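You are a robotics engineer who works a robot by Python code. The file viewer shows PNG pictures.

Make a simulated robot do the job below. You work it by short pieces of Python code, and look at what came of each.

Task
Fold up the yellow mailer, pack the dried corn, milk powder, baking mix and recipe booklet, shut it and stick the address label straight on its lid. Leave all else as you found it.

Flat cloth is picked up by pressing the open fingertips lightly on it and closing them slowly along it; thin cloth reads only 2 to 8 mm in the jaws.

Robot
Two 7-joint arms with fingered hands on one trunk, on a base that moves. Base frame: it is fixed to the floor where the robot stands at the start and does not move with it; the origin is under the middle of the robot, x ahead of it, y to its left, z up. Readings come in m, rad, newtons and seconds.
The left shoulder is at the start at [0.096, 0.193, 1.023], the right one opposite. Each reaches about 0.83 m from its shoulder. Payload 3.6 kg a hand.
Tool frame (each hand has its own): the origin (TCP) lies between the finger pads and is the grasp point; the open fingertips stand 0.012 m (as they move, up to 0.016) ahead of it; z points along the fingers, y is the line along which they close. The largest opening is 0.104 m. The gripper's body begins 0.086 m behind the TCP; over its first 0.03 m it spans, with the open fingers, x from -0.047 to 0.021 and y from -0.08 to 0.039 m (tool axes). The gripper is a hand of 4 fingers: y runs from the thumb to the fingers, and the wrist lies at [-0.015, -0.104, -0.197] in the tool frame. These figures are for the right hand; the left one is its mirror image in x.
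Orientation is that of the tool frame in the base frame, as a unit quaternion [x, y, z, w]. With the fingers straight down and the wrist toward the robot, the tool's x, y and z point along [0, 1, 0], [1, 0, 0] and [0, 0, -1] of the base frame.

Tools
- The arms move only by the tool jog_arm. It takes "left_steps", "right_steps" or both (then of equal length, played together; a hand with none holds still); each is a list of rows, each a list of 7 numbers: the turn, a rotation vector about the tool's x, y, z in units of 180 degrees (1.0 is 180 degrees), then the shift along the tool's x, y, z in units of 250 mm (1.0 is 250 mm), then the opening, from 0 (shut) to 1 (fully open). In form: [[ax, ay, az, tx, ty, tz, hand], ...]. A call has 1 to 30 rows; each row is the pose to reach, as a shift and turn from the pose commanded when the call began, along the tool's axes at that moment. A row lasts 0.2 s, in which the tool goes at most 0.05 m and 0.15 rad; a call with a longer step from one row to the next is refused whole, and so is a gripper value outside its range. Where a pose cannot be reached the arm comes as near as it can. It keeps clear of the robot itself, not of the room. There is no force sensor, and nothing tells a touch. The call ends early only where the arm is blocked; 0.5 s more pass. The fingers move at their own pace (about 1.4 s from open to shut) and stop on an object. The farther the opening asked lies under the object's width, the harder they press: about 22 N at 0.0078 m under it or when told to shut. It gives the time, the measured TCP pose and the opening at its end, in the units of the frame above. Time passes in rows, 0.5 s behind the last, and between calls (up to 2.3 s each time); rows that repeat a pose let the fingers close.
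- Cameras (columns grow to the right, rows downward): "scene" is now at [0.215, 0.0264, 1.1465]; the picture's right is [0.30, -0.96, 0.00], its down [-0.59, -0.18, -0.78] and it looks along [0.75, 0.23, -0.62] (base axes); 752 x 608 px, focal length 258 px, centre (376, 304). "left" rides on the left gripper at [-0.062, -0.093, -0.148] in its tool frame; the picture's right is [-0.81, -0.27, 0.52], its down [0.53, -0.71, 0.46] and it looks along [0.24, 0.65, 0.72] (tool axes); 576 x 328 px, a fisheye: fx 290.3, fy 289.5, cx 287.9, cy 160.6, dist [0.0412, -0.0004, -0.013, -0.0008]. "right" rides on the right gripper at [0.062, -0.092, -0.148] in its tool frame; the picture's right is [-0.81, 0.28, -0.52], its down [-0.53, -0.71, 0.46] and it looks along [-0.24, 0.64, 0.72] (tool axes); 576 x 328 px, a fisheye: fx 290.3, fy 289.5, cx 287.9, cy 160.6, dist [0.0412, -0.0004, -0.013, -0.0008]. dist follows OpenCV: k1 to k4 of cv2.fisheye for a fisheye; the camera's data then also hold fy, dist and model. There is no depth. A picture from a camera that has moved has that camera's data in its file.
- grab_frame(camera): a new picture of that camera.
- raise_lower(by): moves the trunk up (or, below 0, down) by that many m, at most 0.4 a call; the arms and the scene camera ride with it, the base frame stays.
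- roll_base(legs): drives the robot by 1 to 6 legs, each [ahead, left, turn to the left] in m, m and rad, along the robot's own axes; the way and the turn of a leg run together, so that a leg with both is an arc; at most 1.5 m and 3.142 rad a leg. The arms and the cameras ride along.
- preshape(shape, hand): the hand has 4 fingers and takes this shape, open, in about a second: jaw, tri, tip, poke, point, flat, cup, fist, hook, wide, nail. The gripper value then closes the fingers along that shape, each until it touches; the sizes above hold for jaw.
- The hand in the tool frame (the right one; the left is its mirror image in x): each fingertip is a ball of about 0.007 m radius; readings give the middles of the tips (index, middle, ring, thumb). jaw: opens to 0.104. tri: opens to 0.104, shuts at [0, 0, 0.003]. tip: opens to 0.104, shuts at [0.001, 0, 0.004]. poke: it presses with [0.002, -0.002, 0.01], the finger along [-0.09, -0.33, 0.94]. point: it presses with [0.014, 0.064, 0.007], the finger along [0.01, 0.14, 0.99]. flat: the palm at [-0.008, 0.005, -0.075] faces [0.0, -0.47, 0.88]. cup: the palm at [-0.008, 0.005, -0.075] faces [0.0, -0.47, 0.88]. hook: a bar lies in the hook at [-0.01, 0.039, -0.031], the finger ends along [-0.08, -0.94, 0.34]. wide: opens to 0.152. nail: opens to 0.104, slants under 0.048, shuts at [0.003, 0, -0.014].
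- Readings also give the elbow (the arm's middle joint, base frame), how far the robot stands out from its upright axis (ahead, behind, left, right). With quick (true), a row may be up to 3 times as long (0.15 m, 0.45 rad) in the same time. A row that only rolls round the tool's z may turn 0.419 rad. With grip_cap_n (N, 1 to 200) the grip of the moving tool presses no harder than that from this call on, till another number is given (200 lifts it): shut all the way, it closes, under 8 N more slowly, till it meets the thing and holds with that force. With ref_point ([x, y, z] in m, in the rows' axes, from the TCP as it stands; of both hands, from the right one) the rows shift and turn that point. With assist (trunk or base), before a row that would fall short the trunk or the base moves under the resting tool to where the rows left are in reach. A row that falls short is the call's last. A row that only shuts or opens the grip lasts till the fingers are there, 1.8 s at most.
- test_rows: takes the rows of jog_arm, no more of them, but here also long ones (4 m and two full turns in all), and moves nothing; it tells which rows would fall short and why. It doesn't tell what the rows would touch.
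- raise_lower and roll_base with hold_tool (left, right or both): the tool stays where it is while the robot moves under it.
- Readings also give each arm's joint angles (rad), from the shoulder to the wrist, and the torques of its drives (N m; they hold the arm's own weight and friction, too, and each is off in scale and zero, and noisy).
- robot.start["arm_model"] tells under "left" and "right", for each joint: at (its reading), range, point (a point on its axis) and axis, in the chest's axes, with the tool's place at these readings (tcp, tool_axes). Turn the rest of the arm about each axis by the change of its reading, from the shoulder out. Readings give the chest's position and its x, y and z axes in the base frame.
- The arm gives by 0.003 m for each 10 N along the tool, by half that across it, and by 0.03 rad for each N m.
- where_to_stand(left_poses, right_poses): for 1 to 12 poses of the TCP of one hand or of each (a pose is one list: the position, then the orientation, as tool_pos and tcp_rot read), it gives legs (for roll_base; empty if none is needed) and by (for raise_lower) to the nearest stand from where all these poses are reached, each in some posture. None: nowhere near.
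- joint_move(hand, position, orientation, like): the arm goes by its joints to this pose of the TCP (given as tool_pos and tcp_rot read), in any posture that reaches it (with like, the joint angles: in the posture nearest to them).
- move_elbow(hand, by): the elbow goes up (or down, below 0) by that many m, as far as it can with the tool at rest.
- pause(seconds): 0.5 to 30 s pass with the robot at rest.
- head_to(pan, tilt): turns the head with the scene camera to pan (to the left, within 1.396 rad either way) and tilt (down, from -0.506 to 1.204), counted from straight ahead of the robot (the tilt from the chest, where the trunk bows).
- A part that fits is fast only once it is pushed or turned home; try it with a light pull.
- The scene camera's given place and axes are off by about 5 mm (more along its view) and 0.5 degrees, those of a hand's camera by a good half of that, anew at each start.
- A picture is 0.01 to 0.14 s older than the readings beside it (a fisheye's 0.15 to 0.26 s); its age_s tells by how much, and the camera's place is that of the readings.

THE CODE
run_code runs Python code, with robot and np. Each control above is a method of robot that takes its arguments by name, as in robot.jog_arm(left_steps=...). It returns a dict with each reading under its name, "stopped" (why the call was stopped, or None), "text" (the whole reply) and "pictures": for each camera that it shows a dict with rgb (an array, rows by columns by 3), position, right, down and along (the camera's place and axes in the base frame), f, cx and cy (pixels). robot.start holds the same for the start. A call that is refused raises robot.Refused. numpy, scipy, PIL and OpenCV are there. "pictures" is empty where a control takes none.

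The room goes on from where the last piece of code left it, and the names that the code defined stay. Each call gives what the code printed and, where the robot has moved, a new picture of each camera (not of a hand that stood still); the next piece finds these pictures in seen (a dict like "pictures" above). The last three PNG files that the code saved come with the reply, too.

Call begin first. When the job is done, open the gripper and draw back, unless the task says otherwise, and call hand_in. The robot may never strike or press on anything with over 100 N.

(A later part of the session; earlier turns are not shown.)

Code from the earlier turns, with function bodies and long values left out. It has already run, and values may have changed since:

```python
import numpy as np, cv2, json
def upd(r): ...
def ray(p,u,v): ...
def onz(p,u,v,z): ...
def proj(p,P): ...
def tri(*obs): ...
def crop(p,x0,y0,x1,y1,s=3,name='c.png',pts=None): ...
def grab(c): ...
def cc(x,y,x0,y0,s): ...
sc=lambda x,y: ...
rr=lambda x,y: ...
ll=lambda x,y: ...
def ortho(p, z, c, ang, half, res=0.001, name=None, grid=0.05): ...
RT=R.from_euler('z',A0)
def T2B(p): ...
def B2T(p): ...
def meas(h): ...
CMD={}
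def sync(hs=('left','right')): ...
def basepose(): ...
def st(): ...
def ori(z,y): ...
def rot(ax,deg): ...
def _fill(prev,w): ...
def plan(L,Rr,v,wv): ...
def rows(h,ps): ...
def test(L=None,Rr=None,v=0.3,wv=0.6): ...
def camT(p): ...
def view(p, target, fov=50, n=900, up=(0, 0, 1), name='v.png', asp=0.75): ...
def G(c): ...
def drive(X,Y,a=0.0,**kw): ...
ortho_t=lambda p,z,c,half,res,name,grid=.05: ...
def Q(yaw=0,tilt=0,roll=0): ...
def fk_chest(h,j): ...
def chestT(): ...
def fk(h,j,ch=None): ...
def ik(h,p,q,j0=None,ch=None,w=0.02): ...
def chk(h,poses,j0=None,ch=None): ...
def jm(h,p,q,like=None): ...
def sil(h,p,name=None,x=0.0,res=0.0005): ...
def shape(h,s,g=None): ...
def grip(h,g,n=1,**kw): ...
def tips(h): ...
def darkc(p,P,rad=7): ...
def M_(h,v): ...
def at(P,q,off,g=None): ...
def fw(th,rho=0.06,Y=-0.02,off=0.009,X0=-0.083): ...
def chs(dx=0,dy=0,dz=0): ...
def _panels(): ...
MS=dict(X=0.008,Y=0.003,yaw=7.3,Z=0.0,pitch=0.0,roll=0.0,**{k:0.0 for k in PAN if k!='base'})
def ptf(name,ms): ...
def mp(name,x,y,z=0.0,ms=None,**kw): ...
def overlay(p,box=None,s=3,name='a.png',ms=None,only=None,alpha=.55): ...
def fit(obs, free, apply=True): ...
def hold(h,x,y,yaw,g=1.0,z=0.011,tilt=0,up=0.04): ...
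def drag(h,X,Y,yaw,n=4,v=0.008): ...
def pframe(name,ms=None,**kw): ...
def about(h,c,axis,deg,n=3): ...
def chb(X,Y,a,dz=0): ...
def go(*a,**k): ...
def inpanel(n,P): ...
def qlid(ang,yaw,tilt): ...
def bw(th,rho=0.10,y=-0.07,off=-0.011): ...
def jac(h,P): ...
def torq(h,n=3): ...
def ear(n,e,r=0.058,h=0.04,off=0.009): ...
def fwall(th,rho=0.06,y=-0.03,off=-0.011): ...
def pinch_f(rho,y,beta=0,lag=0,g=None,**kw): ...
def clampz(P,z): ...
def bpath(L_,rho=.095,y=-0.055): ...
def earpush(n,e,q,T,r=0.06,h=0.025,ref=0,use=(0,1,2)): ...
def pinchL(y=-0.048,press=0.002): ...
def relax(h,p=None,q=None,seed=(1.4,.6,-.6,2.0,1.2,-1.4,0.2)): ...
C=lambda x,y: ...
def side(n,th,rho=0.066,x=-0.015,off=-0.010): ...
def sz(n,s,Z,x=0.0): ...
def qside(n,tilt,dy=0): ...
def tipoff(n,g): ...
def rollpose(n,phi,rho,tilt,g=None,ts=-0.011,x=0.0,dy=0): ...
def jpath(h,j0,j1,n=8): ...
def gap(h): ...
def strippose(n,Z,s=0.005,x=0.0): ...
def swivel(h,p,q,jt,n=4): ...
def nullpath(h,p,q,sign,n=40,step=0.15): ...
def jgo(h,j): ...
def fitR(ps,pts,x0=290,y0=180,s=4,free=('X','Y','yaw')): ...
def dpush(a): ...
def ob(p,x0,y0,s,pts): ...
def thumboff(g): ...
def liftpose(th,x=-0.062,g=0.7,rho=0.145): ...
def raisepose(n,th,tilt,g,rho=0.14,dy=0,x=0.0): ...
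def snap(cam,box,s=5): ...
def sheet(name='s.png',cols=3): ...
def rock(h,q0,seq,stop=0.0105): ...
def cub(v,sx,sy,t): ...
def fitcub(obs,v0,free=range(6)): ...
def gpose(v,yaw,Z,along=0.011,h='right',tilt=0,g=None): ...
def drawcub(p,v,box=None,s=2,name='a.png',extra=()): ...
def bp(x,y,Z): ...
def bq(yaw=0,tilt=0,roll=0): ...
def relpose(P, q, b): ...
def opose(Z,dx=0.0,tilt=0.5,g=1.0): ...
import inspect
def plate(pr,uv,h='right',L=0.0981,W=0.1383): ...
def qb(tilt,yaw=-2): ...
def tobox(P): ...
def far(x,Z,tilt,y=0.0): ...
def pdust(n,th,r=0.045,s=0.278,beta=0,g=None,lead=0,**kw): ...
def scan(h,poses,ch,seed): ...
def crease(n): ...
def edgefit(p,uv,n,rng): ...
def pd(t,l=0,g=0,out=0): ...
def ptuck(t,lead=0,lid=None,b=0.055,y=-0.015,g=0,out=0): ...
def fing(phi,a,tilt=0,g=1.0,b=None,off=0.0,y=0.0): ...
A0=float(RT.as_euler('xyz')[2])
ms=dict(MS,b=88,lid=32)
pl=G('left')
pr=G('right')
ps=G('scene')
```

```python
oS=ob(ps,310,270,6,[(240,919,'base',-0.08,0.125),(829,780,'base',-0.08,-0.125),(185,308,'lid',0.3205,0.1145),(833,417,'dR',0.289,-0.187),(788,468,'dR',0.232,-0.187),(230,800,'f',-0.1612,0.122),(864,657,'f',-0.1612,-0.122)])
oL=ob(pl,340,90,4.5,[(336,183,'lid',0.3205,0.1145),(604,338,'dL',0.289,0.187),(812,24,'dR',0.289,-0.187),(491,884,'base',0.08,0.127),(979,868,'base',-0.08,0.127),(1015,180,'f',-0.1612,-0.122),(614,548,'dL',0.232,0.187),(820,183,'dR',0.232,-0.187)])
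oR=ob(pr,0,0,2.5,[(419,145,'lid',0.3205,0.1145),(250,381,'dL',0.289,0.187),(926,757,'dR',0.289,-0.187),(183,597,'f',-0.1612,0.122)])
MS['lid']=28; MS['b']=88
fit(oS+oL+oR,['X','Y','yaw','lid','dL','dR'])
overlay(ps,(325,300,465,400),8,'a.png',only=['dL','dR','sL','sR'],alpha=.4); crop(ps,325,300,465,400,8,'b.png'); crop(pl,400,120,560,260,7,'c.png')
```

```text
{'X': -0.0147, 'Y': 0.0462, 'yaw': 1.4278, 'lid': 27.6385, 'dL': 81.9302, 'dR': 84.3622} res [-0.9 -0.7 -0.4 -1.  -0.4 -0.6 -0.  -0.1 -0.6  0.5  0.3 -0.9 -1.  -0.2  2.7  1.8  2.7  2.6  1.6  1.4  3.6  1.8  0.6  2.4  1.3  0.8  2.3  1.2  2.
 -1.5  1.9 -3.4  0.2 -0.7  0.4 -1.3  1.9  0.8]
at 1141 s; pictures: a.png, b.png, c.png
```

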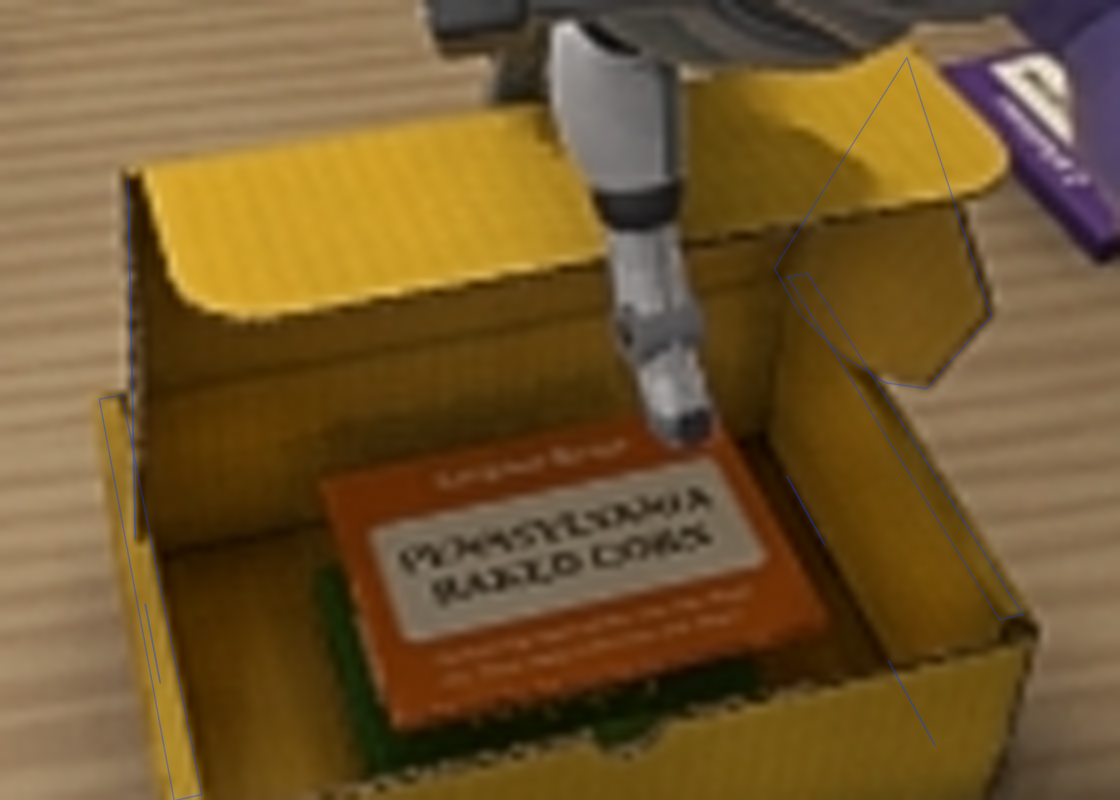

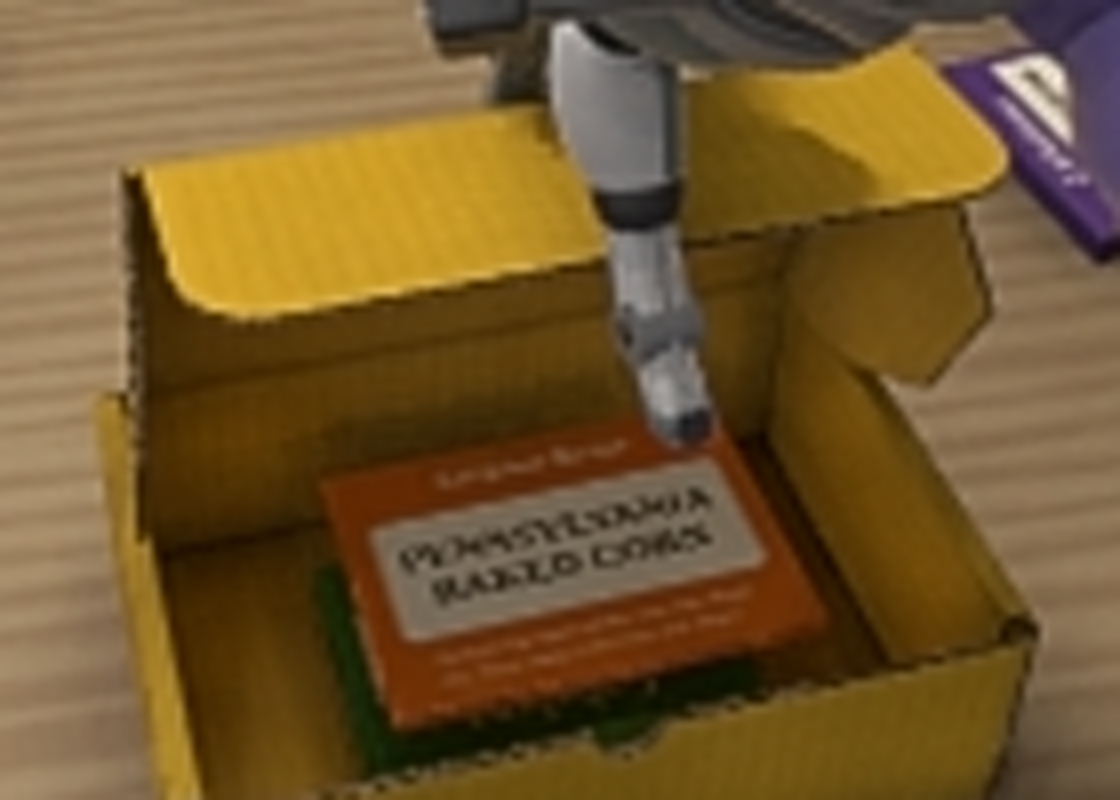

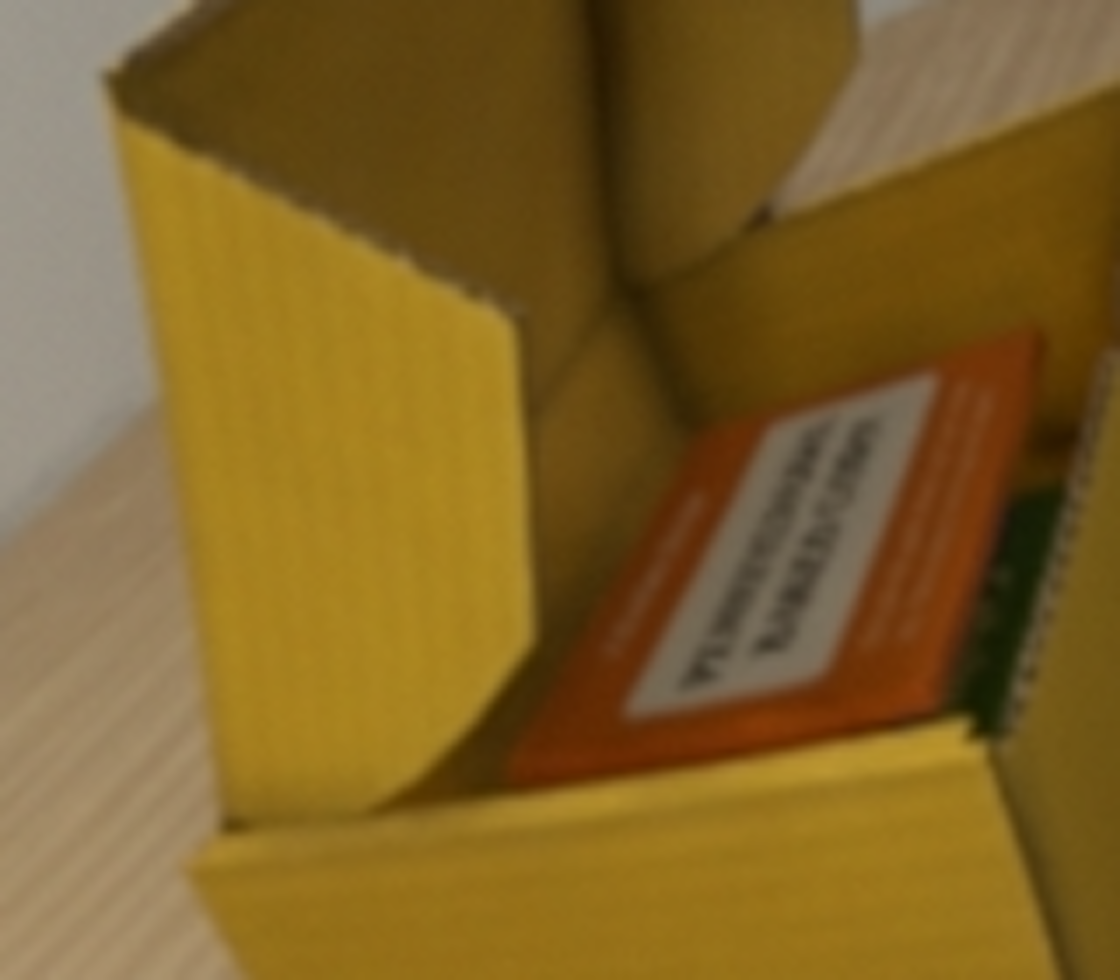

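```python
go(Rr=[fing(70,0.026,b=88),fing(80,0.022,b=87),fing(92,0.018,b=86,off=0.004)],v=0.008,show=False)
P,q,g=CMD['right']
go(Rr=[(P+[0,0,0.09],q,1.0),(P+[-0.03,-0.08,0.11],Q(5,15),0.6),((-0.04,-0.17,0.27),Q(30,45),0.1)],v=0.02,wv=0.12,show=False)
drive(-0.58,0.05,np.radians(1),hold_tool='both')
upd(robot.head_to(pan=0.0,tilt=0.65))
pl=G('left'); crop(pl,246,0,576,328,3.2,'b.png')
pr=G('right'); crop(pr,0,0,330,328,3.2,'c.png')
ps=G('scene'); crop(ps,260,220,500,460,4,'a.png')
```

```text
L p [-0.0514  0.3598  0.2425] err [0. 0. 0.] 0.0deg y [ 0.47 -0.4   0.79] z [ 0.61 -0.51 -0.61] w 0.0386 elb [-0.47  0.55  0.4 ] j [ 1.42  1.45 -1.44  1.7   0.55  0.57  0.81]
R p [-0.0412 -0.1701  0.2697] err [0. 0. 0.] 0.0deg y [0.61 0.36 0.71] z [ 0.61  0.36 -0.71] w 0.0113 elb [-0.47 -0.41  0.27] j [ 0.5   1.06 -0.11  2.09  1.12 -0.4   0.01]
base (array([-0.5833,  0.0497]), 0.013980397154404245) trunk [-0.455, 0.081] t 1152.8
at 1154 s; pictures: scene, right, b.png, c.png, a.png
```

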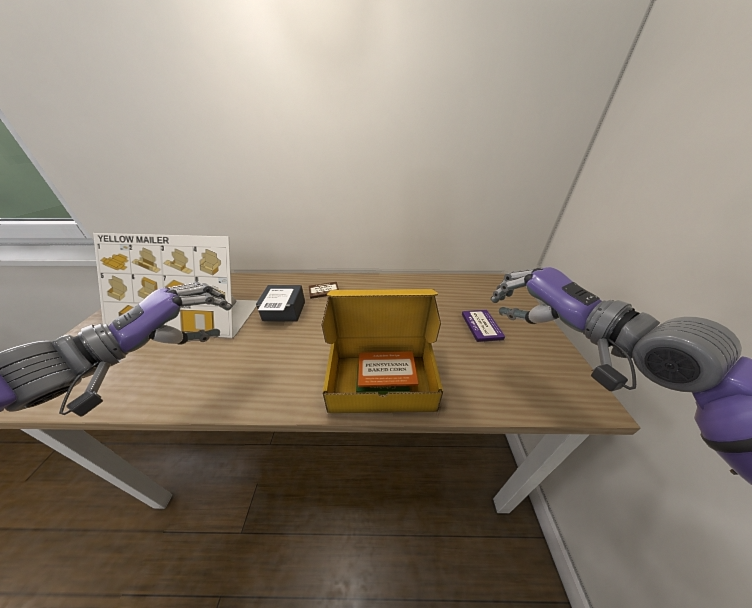

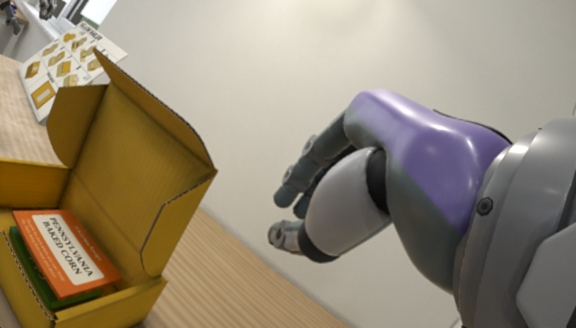

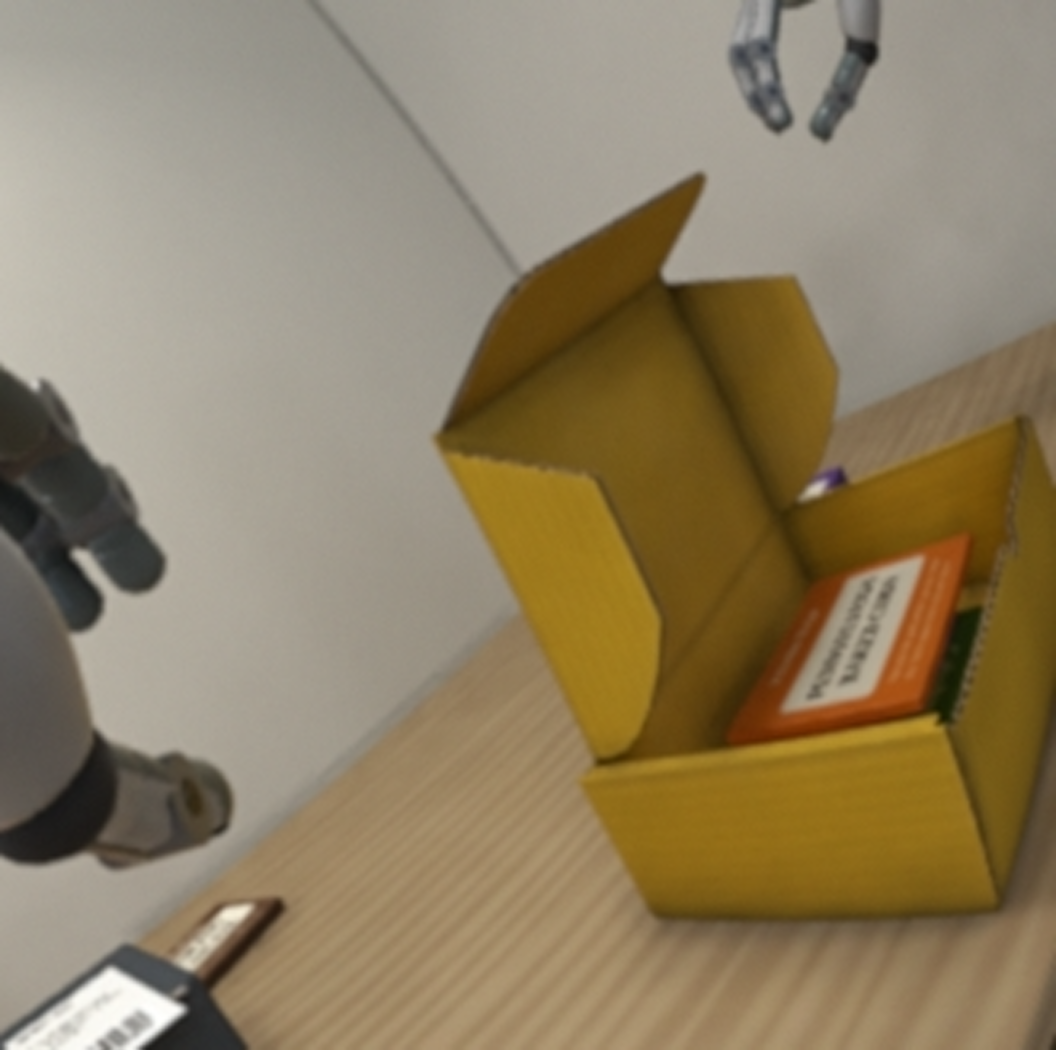

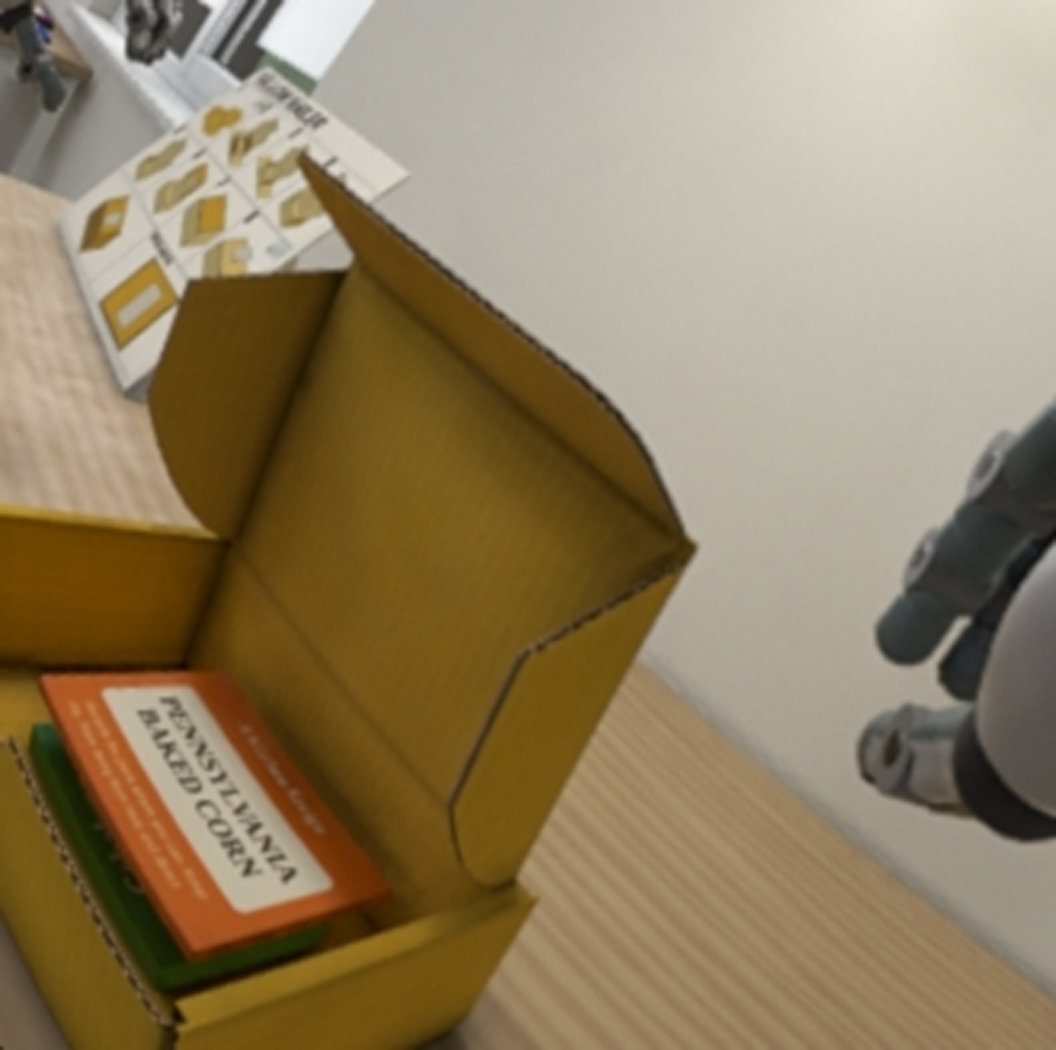

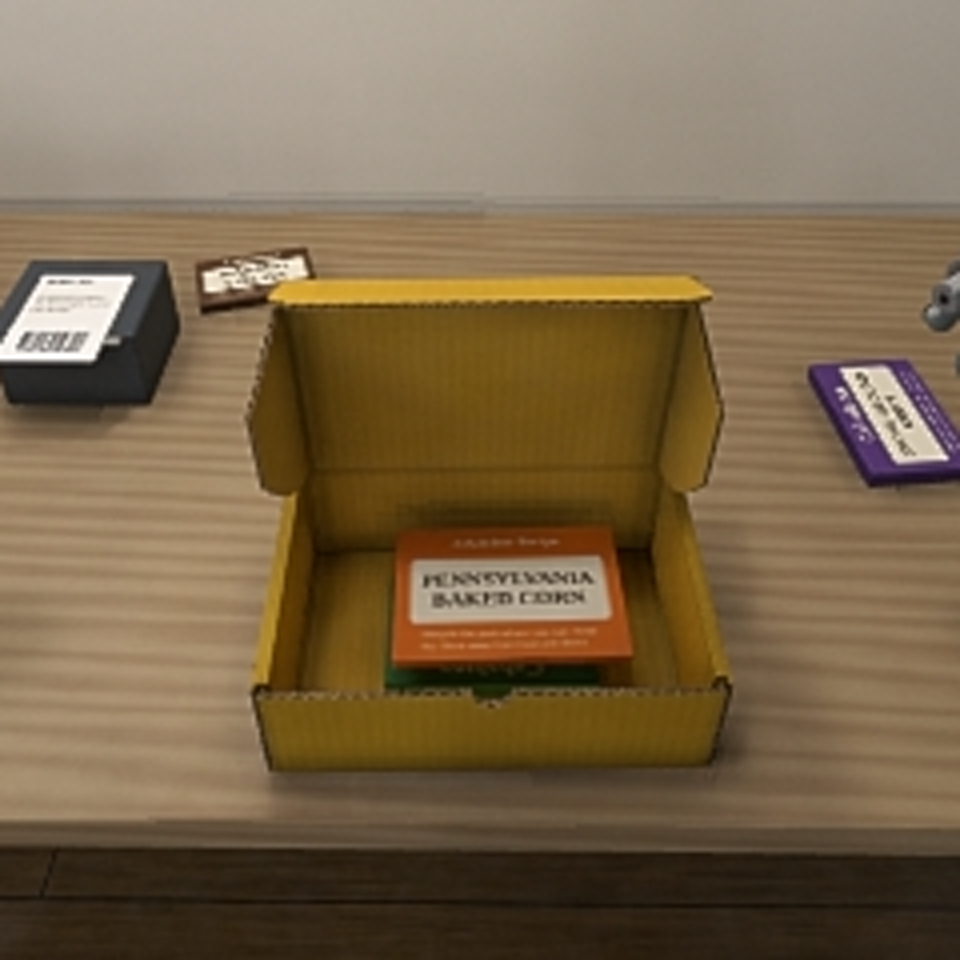

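```python
oS=ob(ps,260,220,4,[(271,770,'base',-0.08,0.125),(712,764,'base',-0.08,-0.125),(281,281,'lid',0.3205,0.1145),(697,276,'lid',0.3205,-0.1145),(247,418,'dL',0.289,0.187),(722,412,'dR',0.289,-0.187),(256,695,'f',-0.1612,0.122),(728,689,'f',-0.1612,-0.122)])
oL=ob(pl,246,0,3.2,[(434,439,'lid',0.3205,0.1145),(663,279,'lid',0.3205,-0.1145),(594,476,'dL',0.289,0.187),(793,276,'dR',0.289,-0.187),(654,914,'base',0.08,0.127),(1000,909,'base',-0.08,0.127),(581,779,'b',0.1605,0.122),(1024,418,'f',-0.1612,-0.122),(703,175,'t',0.390,-0.105),(505,297,'t',0.390,0.105)])
oR=ob(pr,0,0,3.2,[(352,265,'lid',0.3205,0.1145),(696,547,'lid',0.3205,-0.1145),(189,281,'dL',0.289,0.187),(523,656,'dR',0.289,-0.187),(537,901,'b',0.1605,-0.122),(300,155,'t',0.390,0.105),(177,1025,'f',-0.1612,-0.122)])
MS['lid']=8
fit(oS+oL+oR,['X','Y','yaw','lid','dL','dR','b','f','t'])
def pushd(n,th,tho=30,r=0.053,s=0.25,gap=0.0,beta=72,**kw):
    sg=1 if n=='dL' else -1
    _,q,_=pdust(n,tho,beta=beta,**kw)
    return mp(n,s,sg*(0.1145+r),-(0.0125+gap),**{n:th},**kw),q,0.0
def both(th,thR=None,**kw): return pushd('dL',th,**kw),pushd('dR',th if thR is None else thR,**kw)
W_=[both(80,gap=0.04),both(85),both(100),both(115),both(126)]
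test(L=[w[0] for w in W_],Rr=[w[1] for w in W_])
for h,(P,q,_) in zip('LR',W_[-1]):
    sx=-1 if h=='L' else 1
    print(h,{n:tobox(P+q.apply(np.array(o)*[sx,1,1])).round(3) for n,o in dict(tcp=[0,0,0],cam=[0.062,-0.092,-0.148],wr=[-0.015,-0.104,-0.197],thb=[0,-0.04,-0.07],kn=[0.01,0.06,-0.05],ring=[-0.027,0.008,0]).items()})
```

```text
{'X': -0.0144, 'Y': 0.0452, 'yaw': 1.1234, 'lid': 8.2334, 'dL': 79.9023, 'dR': 86.4595, 'b': 87.7397, 'f': 87.6248, 't': 56.5483} res [ 0.5 -1.2 -1.2 -0.3  0.  -1.   0.4 -0.1  0.3 -1.1 -0.5  0.3  1.1 -2.  -0.9 -1.1  1.3  1.2 -0.3  0.   2.   2.3  1.4  1.5  2.6  2.6 -0.7  2.   2.7
 -0.2  1.2  0.7  0.7  1.2  0.8 -0.1  2.1 -2.2  2.7  0.4 -0.1 -0.6  0.5 -0.1 -0.6 -2.4  1.  -1.2 -0.9  0.6]
every row is in reach
left fingertips at the last pose, as now bent (base frame): [[0.634, 0.131, 0.973], [0.629, 0.133, 0.957], [0.623, 0.138, 0.943], [0.615, 0.078, 0.963]]
right fingertips at the last pose, as now bent (base frame): [[0.757, -0.019, 0.973], [0.76, -0.023, 0.956], [0.764, -0.031, 0.941], [0.734, -0.027, 0.965]]
L {'tcp': array([0.023, 0.092, 0.167]), 'cam': array([-0.128,  0.151,  0.256]), 'wr': array([-0.167,  0.206,  0.194]), 'thb': array([-0.047,  0.13 ,  0.181]), 'kn': array([0.05 , 0.16 , 0.195]), 'ring': array([0.029, 0.103, 0.141])}
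R {'tcp': array([ 0.023, -0.092,  0.167]), 'cam': array([-0.128, -0.151,  0.256]), 'wr': array([-0.167, -0.206,  0.194]), 'thb': array([-0.047, -0.13 ,  0.181]), 'kn': array([ 0.05 , -0.16 ,  0.195]), 'ring': array([ 0.029, -0.103,  0.141])}
at 1154 s; pictures: scene
```

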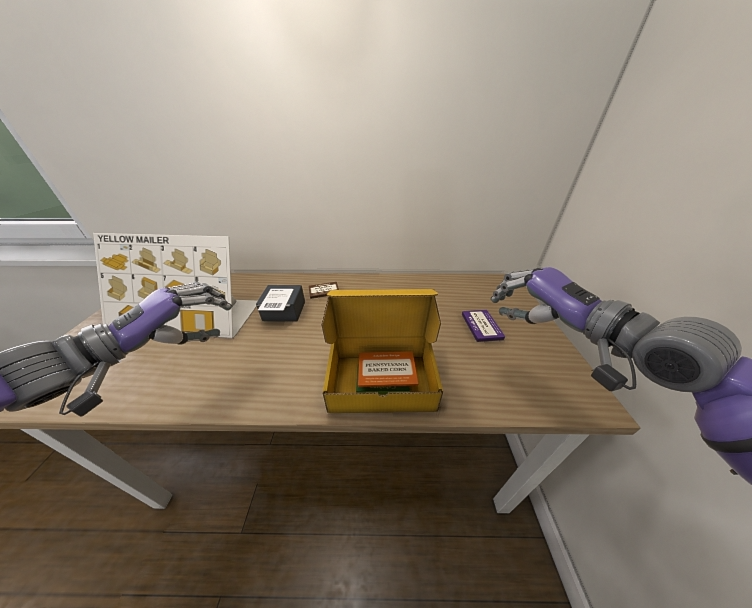

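```python
w=both(80,86,gap=0.035)
go(L=[w[0]],Rr=[w[1]],v=0.02,wv=0.12)
W_=[both(80,86,gap=0.003),both(90,92),both(100,100),both(110,108),both(120,116),both(130,123)]
go(L=[w[0] for w in W_],Rr=[w[1] for w in W_],v=0.007)
ms=dict(MS,dL=130,dR=123)
ps=G('scene'); overlay(ps,(290,260,480,430),5.5,'a.png',ms=ms,alpha=.4)
pl=G('left'); overlay(pl,(200,0,576,328),3,'b.png',ms=ms,alpha=.4)
pr=G('right'); overlay(pr,(0,0,376,328),3,'c.png',ms=ms,alpha=.4);
```

```text
L p [0.0118 0.2156 0.165 ] err [ 0.0003  0.0003 -0.0023] 0.0deg y [0.85 0.52 0.09] z [ 0.52 -0.81 -0.26] w 0.0 elb [-0.39  0.49  0.3 ] j [ 1.18  1.   -1.31  1.76  2.32  0.44  0.2 ]
R p [ 0.0134 -0.1188  0.1674] err [0.0009 0.0002 0.0007] 0.3deg y [ 0.87 -0.49  0.09] z [ 0.49  0.83 -0.25] w 0.0003 elb [-0.46 -0.25  0.14] j [ 0.51  0.37 -0.01  1.75  1.   -0.52  0.74]
base (array([-0.5833,  0.0497]), 0.013980397154404245) trunk [-0.455, 0.081] t 1157.0
L p [0.0097 0.1336 0.1654] err [ 0.0011 -0.0004 -0.0014] 0.2deg y [0.85 0.51 0.09] z [ 0.52 -0.81 -0.26] w 0.0 elb [-0.36  0.46  0.28] j [ 1.24  0.84 -1.4   1.81  2.51  0.63 -0.03]
R p [ 0.0102 -0.0492  0.1673] err [ 0.0007 -0.0002  0.0008] 0.3deg y [ 0.87 -0.49  0.09] z [ 0.49  0.83 -0.25] w 0.0003 elb [-0.46 -0.2   0.12] j [ 0.51  0.21 -0.08  1.81  0.71 -0.54  0.88]
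base (array([-0.5833,  0.0497]), 0.013980397154404245) trunk [-0.455, 0.081] t 1160.5
at 1161 s; pictures: scene, right, left, a.png, b.png, c.png
```

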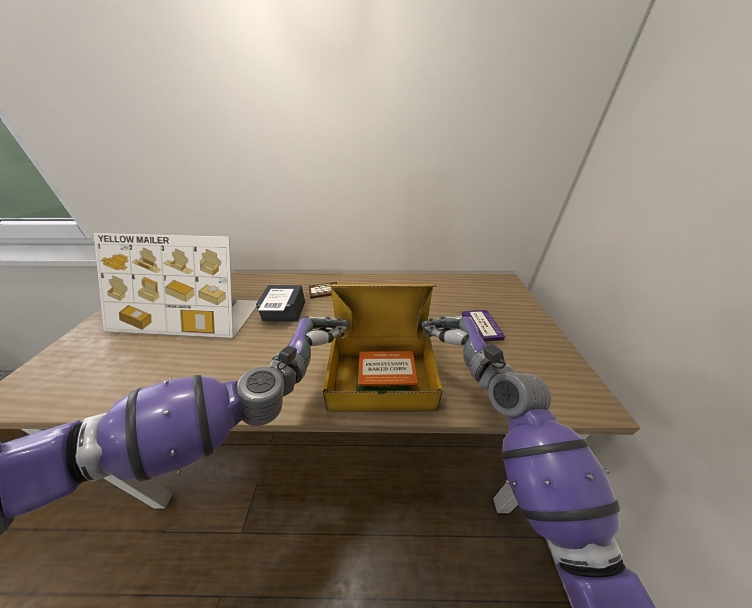

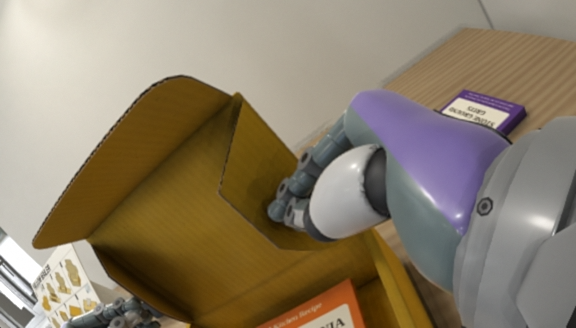

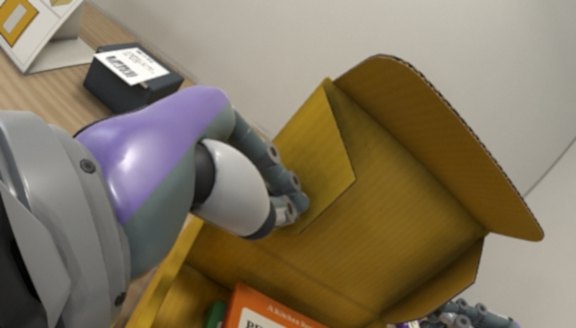

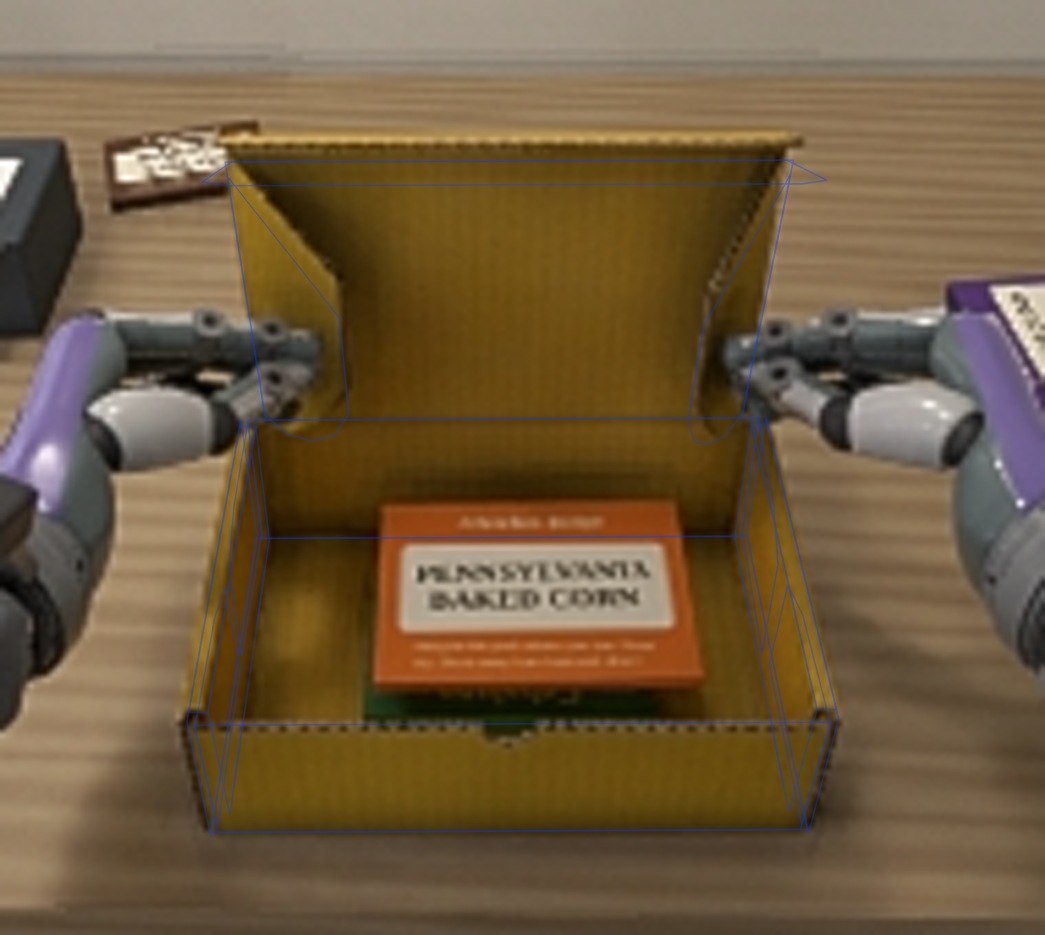

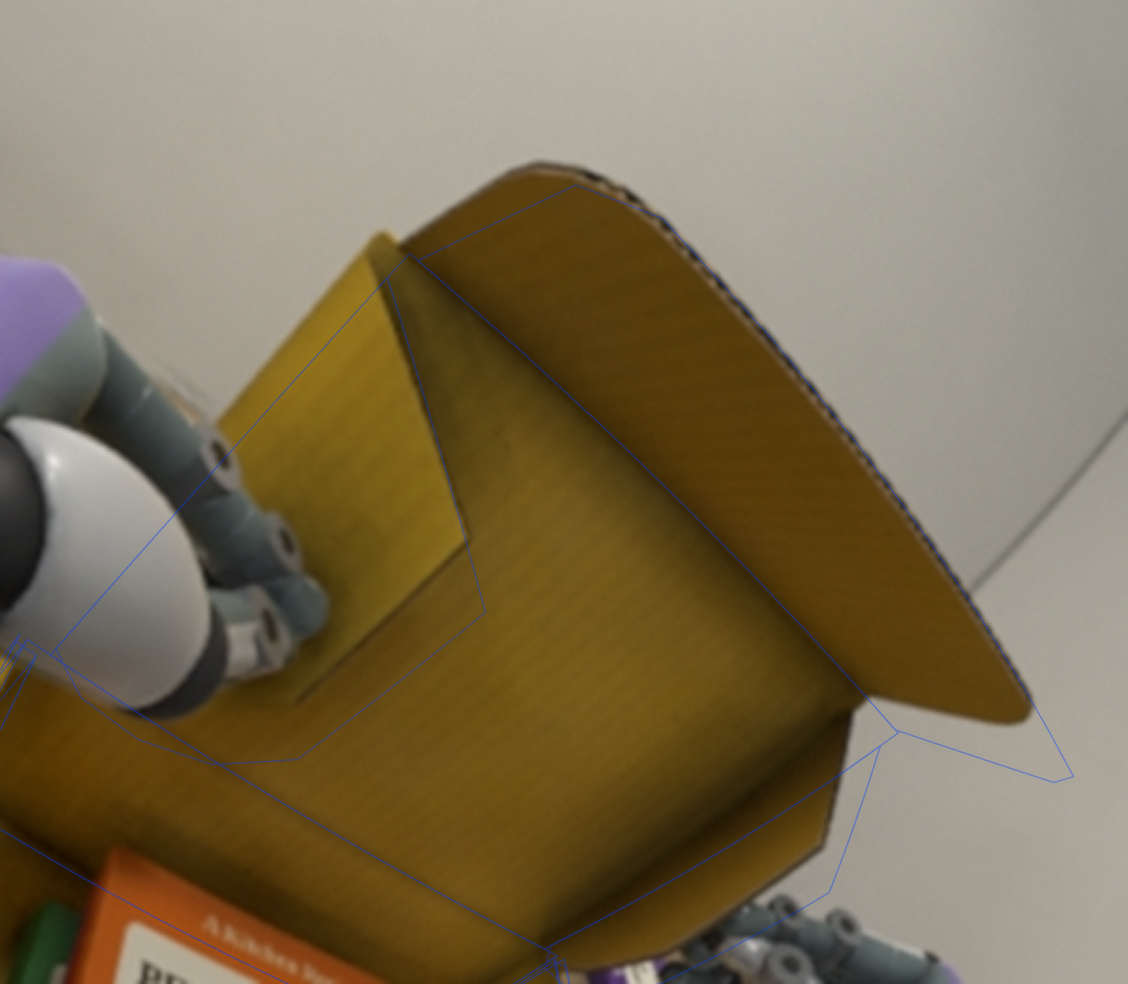

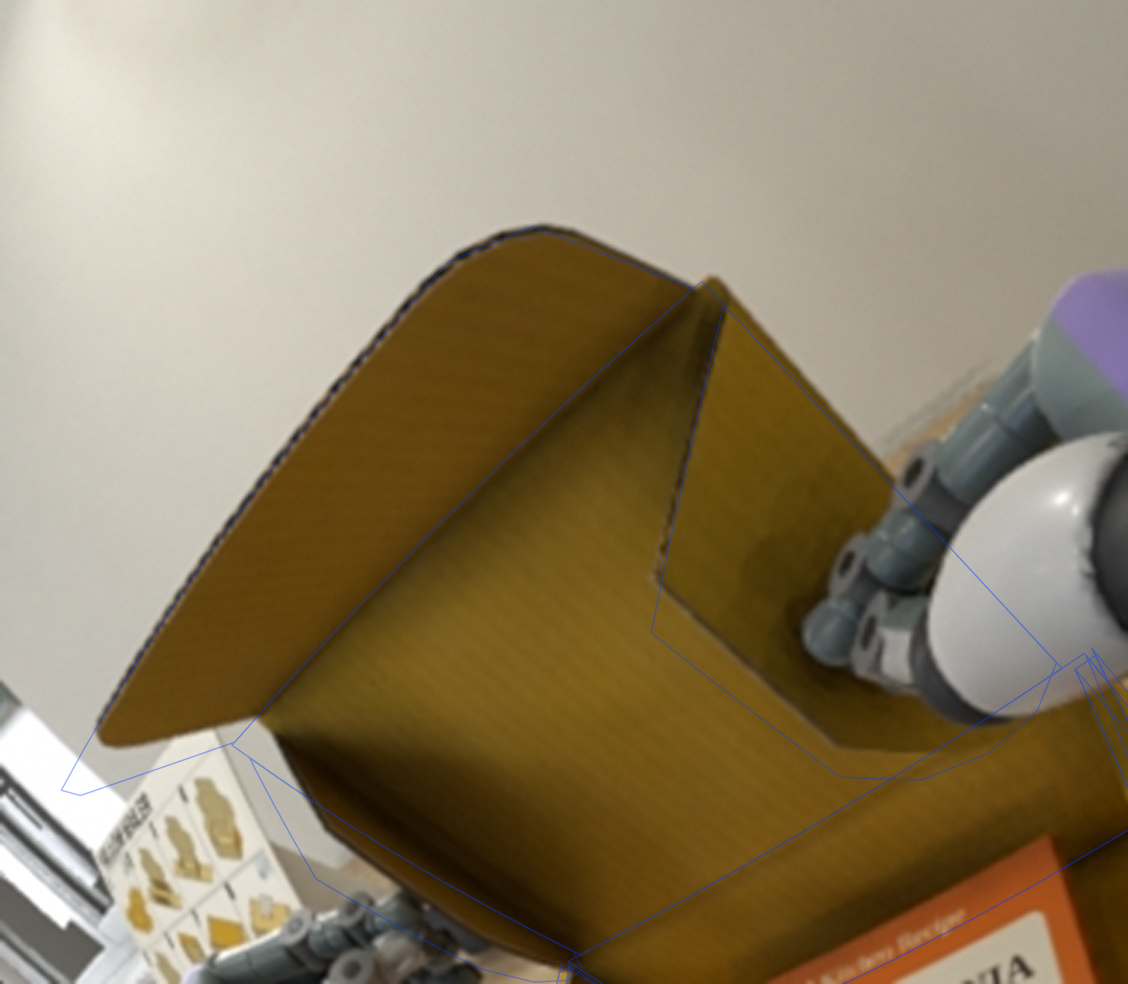

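```python
upd(robot.pause(seconds=4))
W_=[both(115,112),both(100,100),both(88,88),both(88,88,gap=0.04)]
go(L=[w[0] for w in W_],Rr=[w[1] for w in W_],v=0.012)
ms=dict(MS,dL=92,dR=92)
ps=G('scene'); overlay(ps,(290,260,480,430),5.5,'a.png',ms=ms,alpha=.4)
pl=G('left'); overlay(pl,(200,0,576,328),3,'b.png',ms=ms,alpha=.4)
pr=G('right'); overlay(pr,(0,0,376,328),3,'c.png',ms=ms,alpha=.4);
```

```text
L p [0.0045 0.2145 0.1635] err [ 0.0001  0.0011 -0.003 ] 0.2deg y [0.85 0.51 0.09] z [ 0.52 -0.81 -0.26] w 0.0 elb [-0.39  0.5   0.3 ] j [ 1.17  1.02 -1.32  1.79  2.32  0.46  0.2 ]
R p [ 0.0108 -0.1215  0.1674] err [-0.0001  0.0008  0.0009] 0.2deg y [ 0.87 -0.48  0.09] z [ 0.49  0.83 -0.25] w 0.0003 elb [-0.46 -0.27  0.15] j [ 0.5   0.43 -0.06  1.75  1.   -0.47  0.8 ]
base (array([-0.5833,  0.0497]), 0.013980397154404245) trunk [-0.455, 0.081] t 1167.4
at 1168 s; pictures: scene, right, left, a.png, b.png, c.png
```

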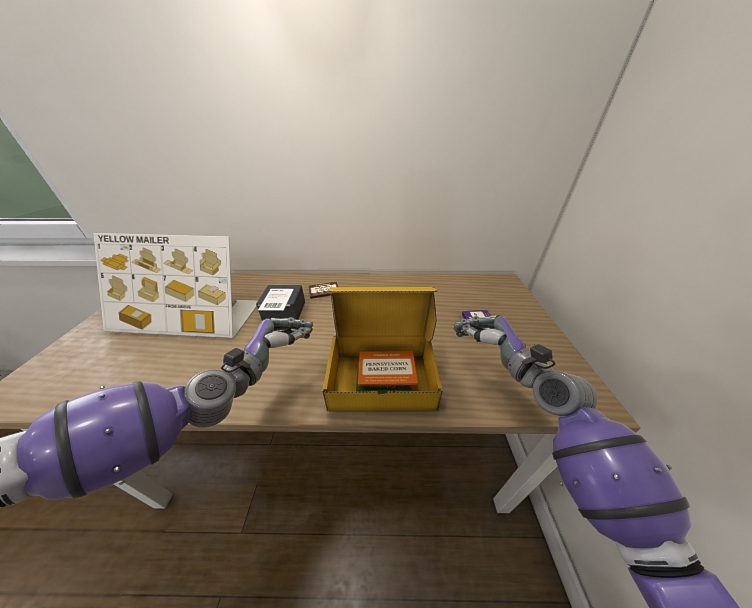

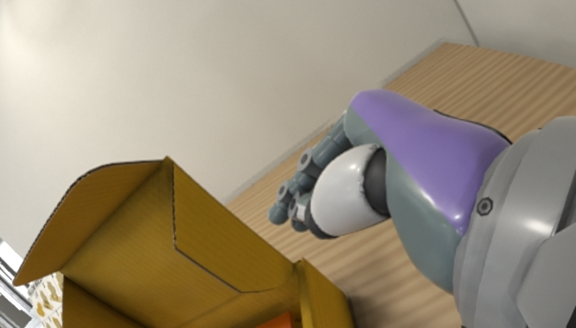

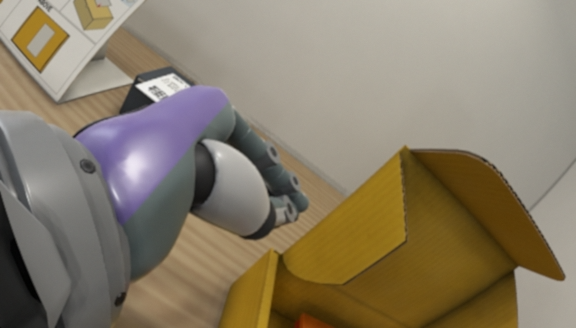

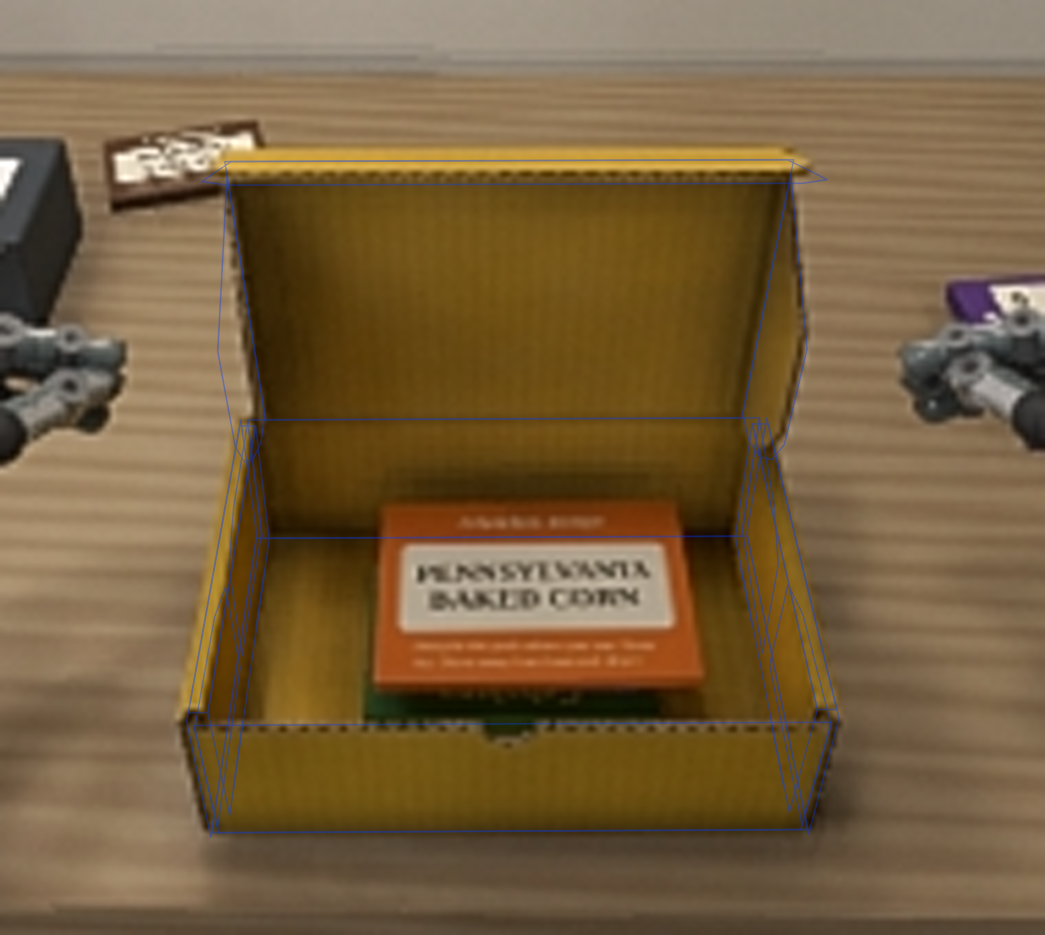

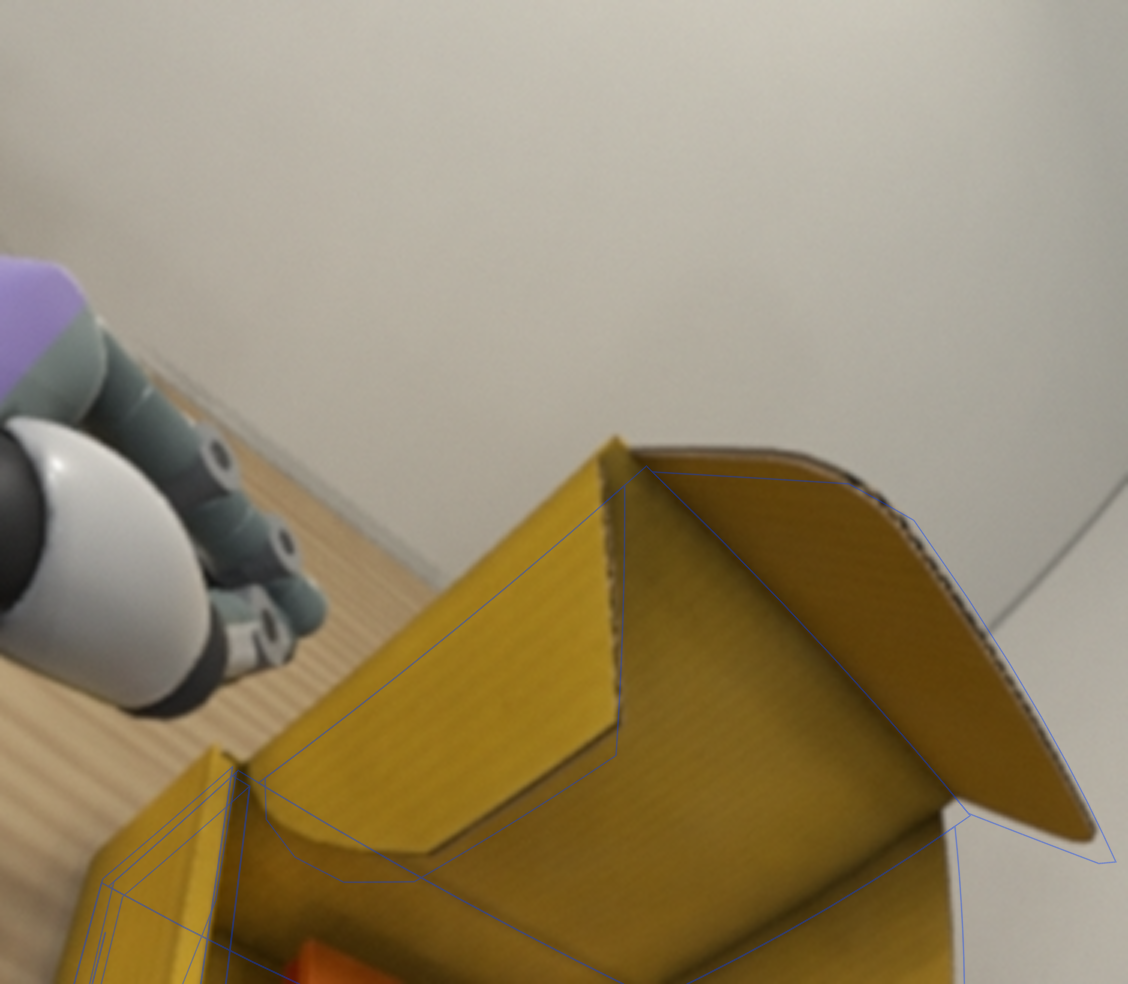

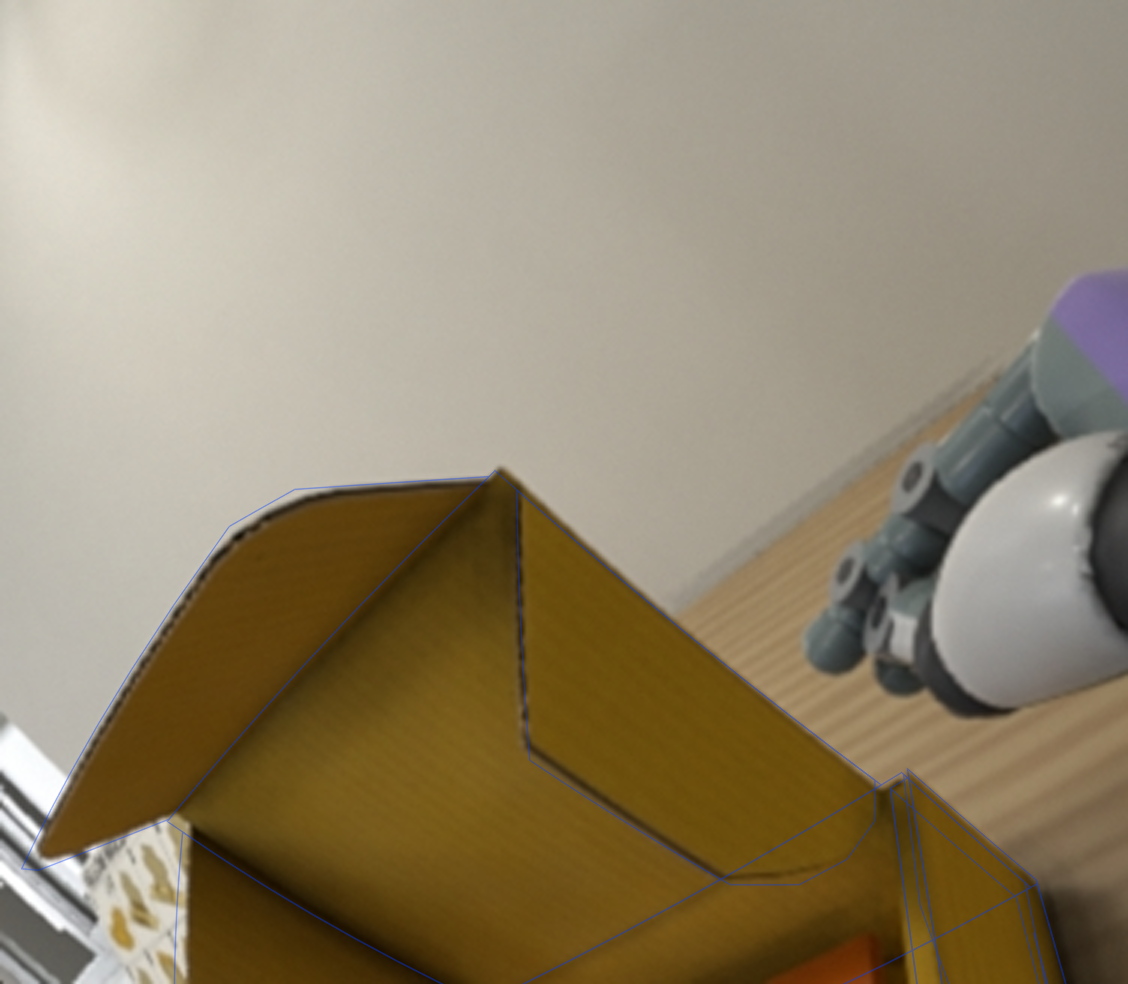

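```python
MS['lid']=6
W_=[both(96,91,gap=0.003),both(105,103),both(114,116),both(122,129)]
go(L=[w[0] for w in W_],Rr=[w[1] for w in W_],v=0.01,show=False)
upd(robot.pause(seconds=4))
W_=[both(112,114),both(100,100),both(90,90),both(88,88,gap=0.045)]
go(L=[w[0] for w in W_],Rr=[w[1] for w in W_],v=0.012,show=False)
go(L=[((-0.05,0.34,0.22),Q(-42,52),0.3)],Rr=[((-0.05,-0.19,0.24),Q(32,48),0.5)],v=0.02)
pl=G('left'); crop(pl,246,0,576,328,3.2,'b.png')
pr=G('right'); crop(pr,0,0,330,328,3.2,'c.png')
ps=G('scene'); crop(ps,290,260,480,430,5.5,'a.png')
```

```text
L p [-0.0486  0.3404  0.218 ] err [ 0.0014  0.0004 -0.002 ] 0.2deg y [ 0.46 -0.41  0.79] z [ 0.59 -0.53 -0.62] w 0.0312 elb [-0.46  0.55  0.38] j [ 1.34  1.39 -1.4   1.68  0.54  0.59  0.77]
R p [-0.0493 -0.191   0.2395] err [ 0.0007 -0.001  -0.0005] 0.2deg y [0.57 0.35 0.74] z [ 0.63  0.39 -0.67] w 0.0464 elb [-0.48 -0.44  0.35] j [ 0.52  1.34 -0.43  2.01  1.12  0.07  0.12]
base (array([-0.5833,  0.0498]), 0.013980397154404245) trunk [-0.455, 0.081] t 1180.4
at 1180 s; pictures: scene, right, left, b.png, c.png, a.png
```

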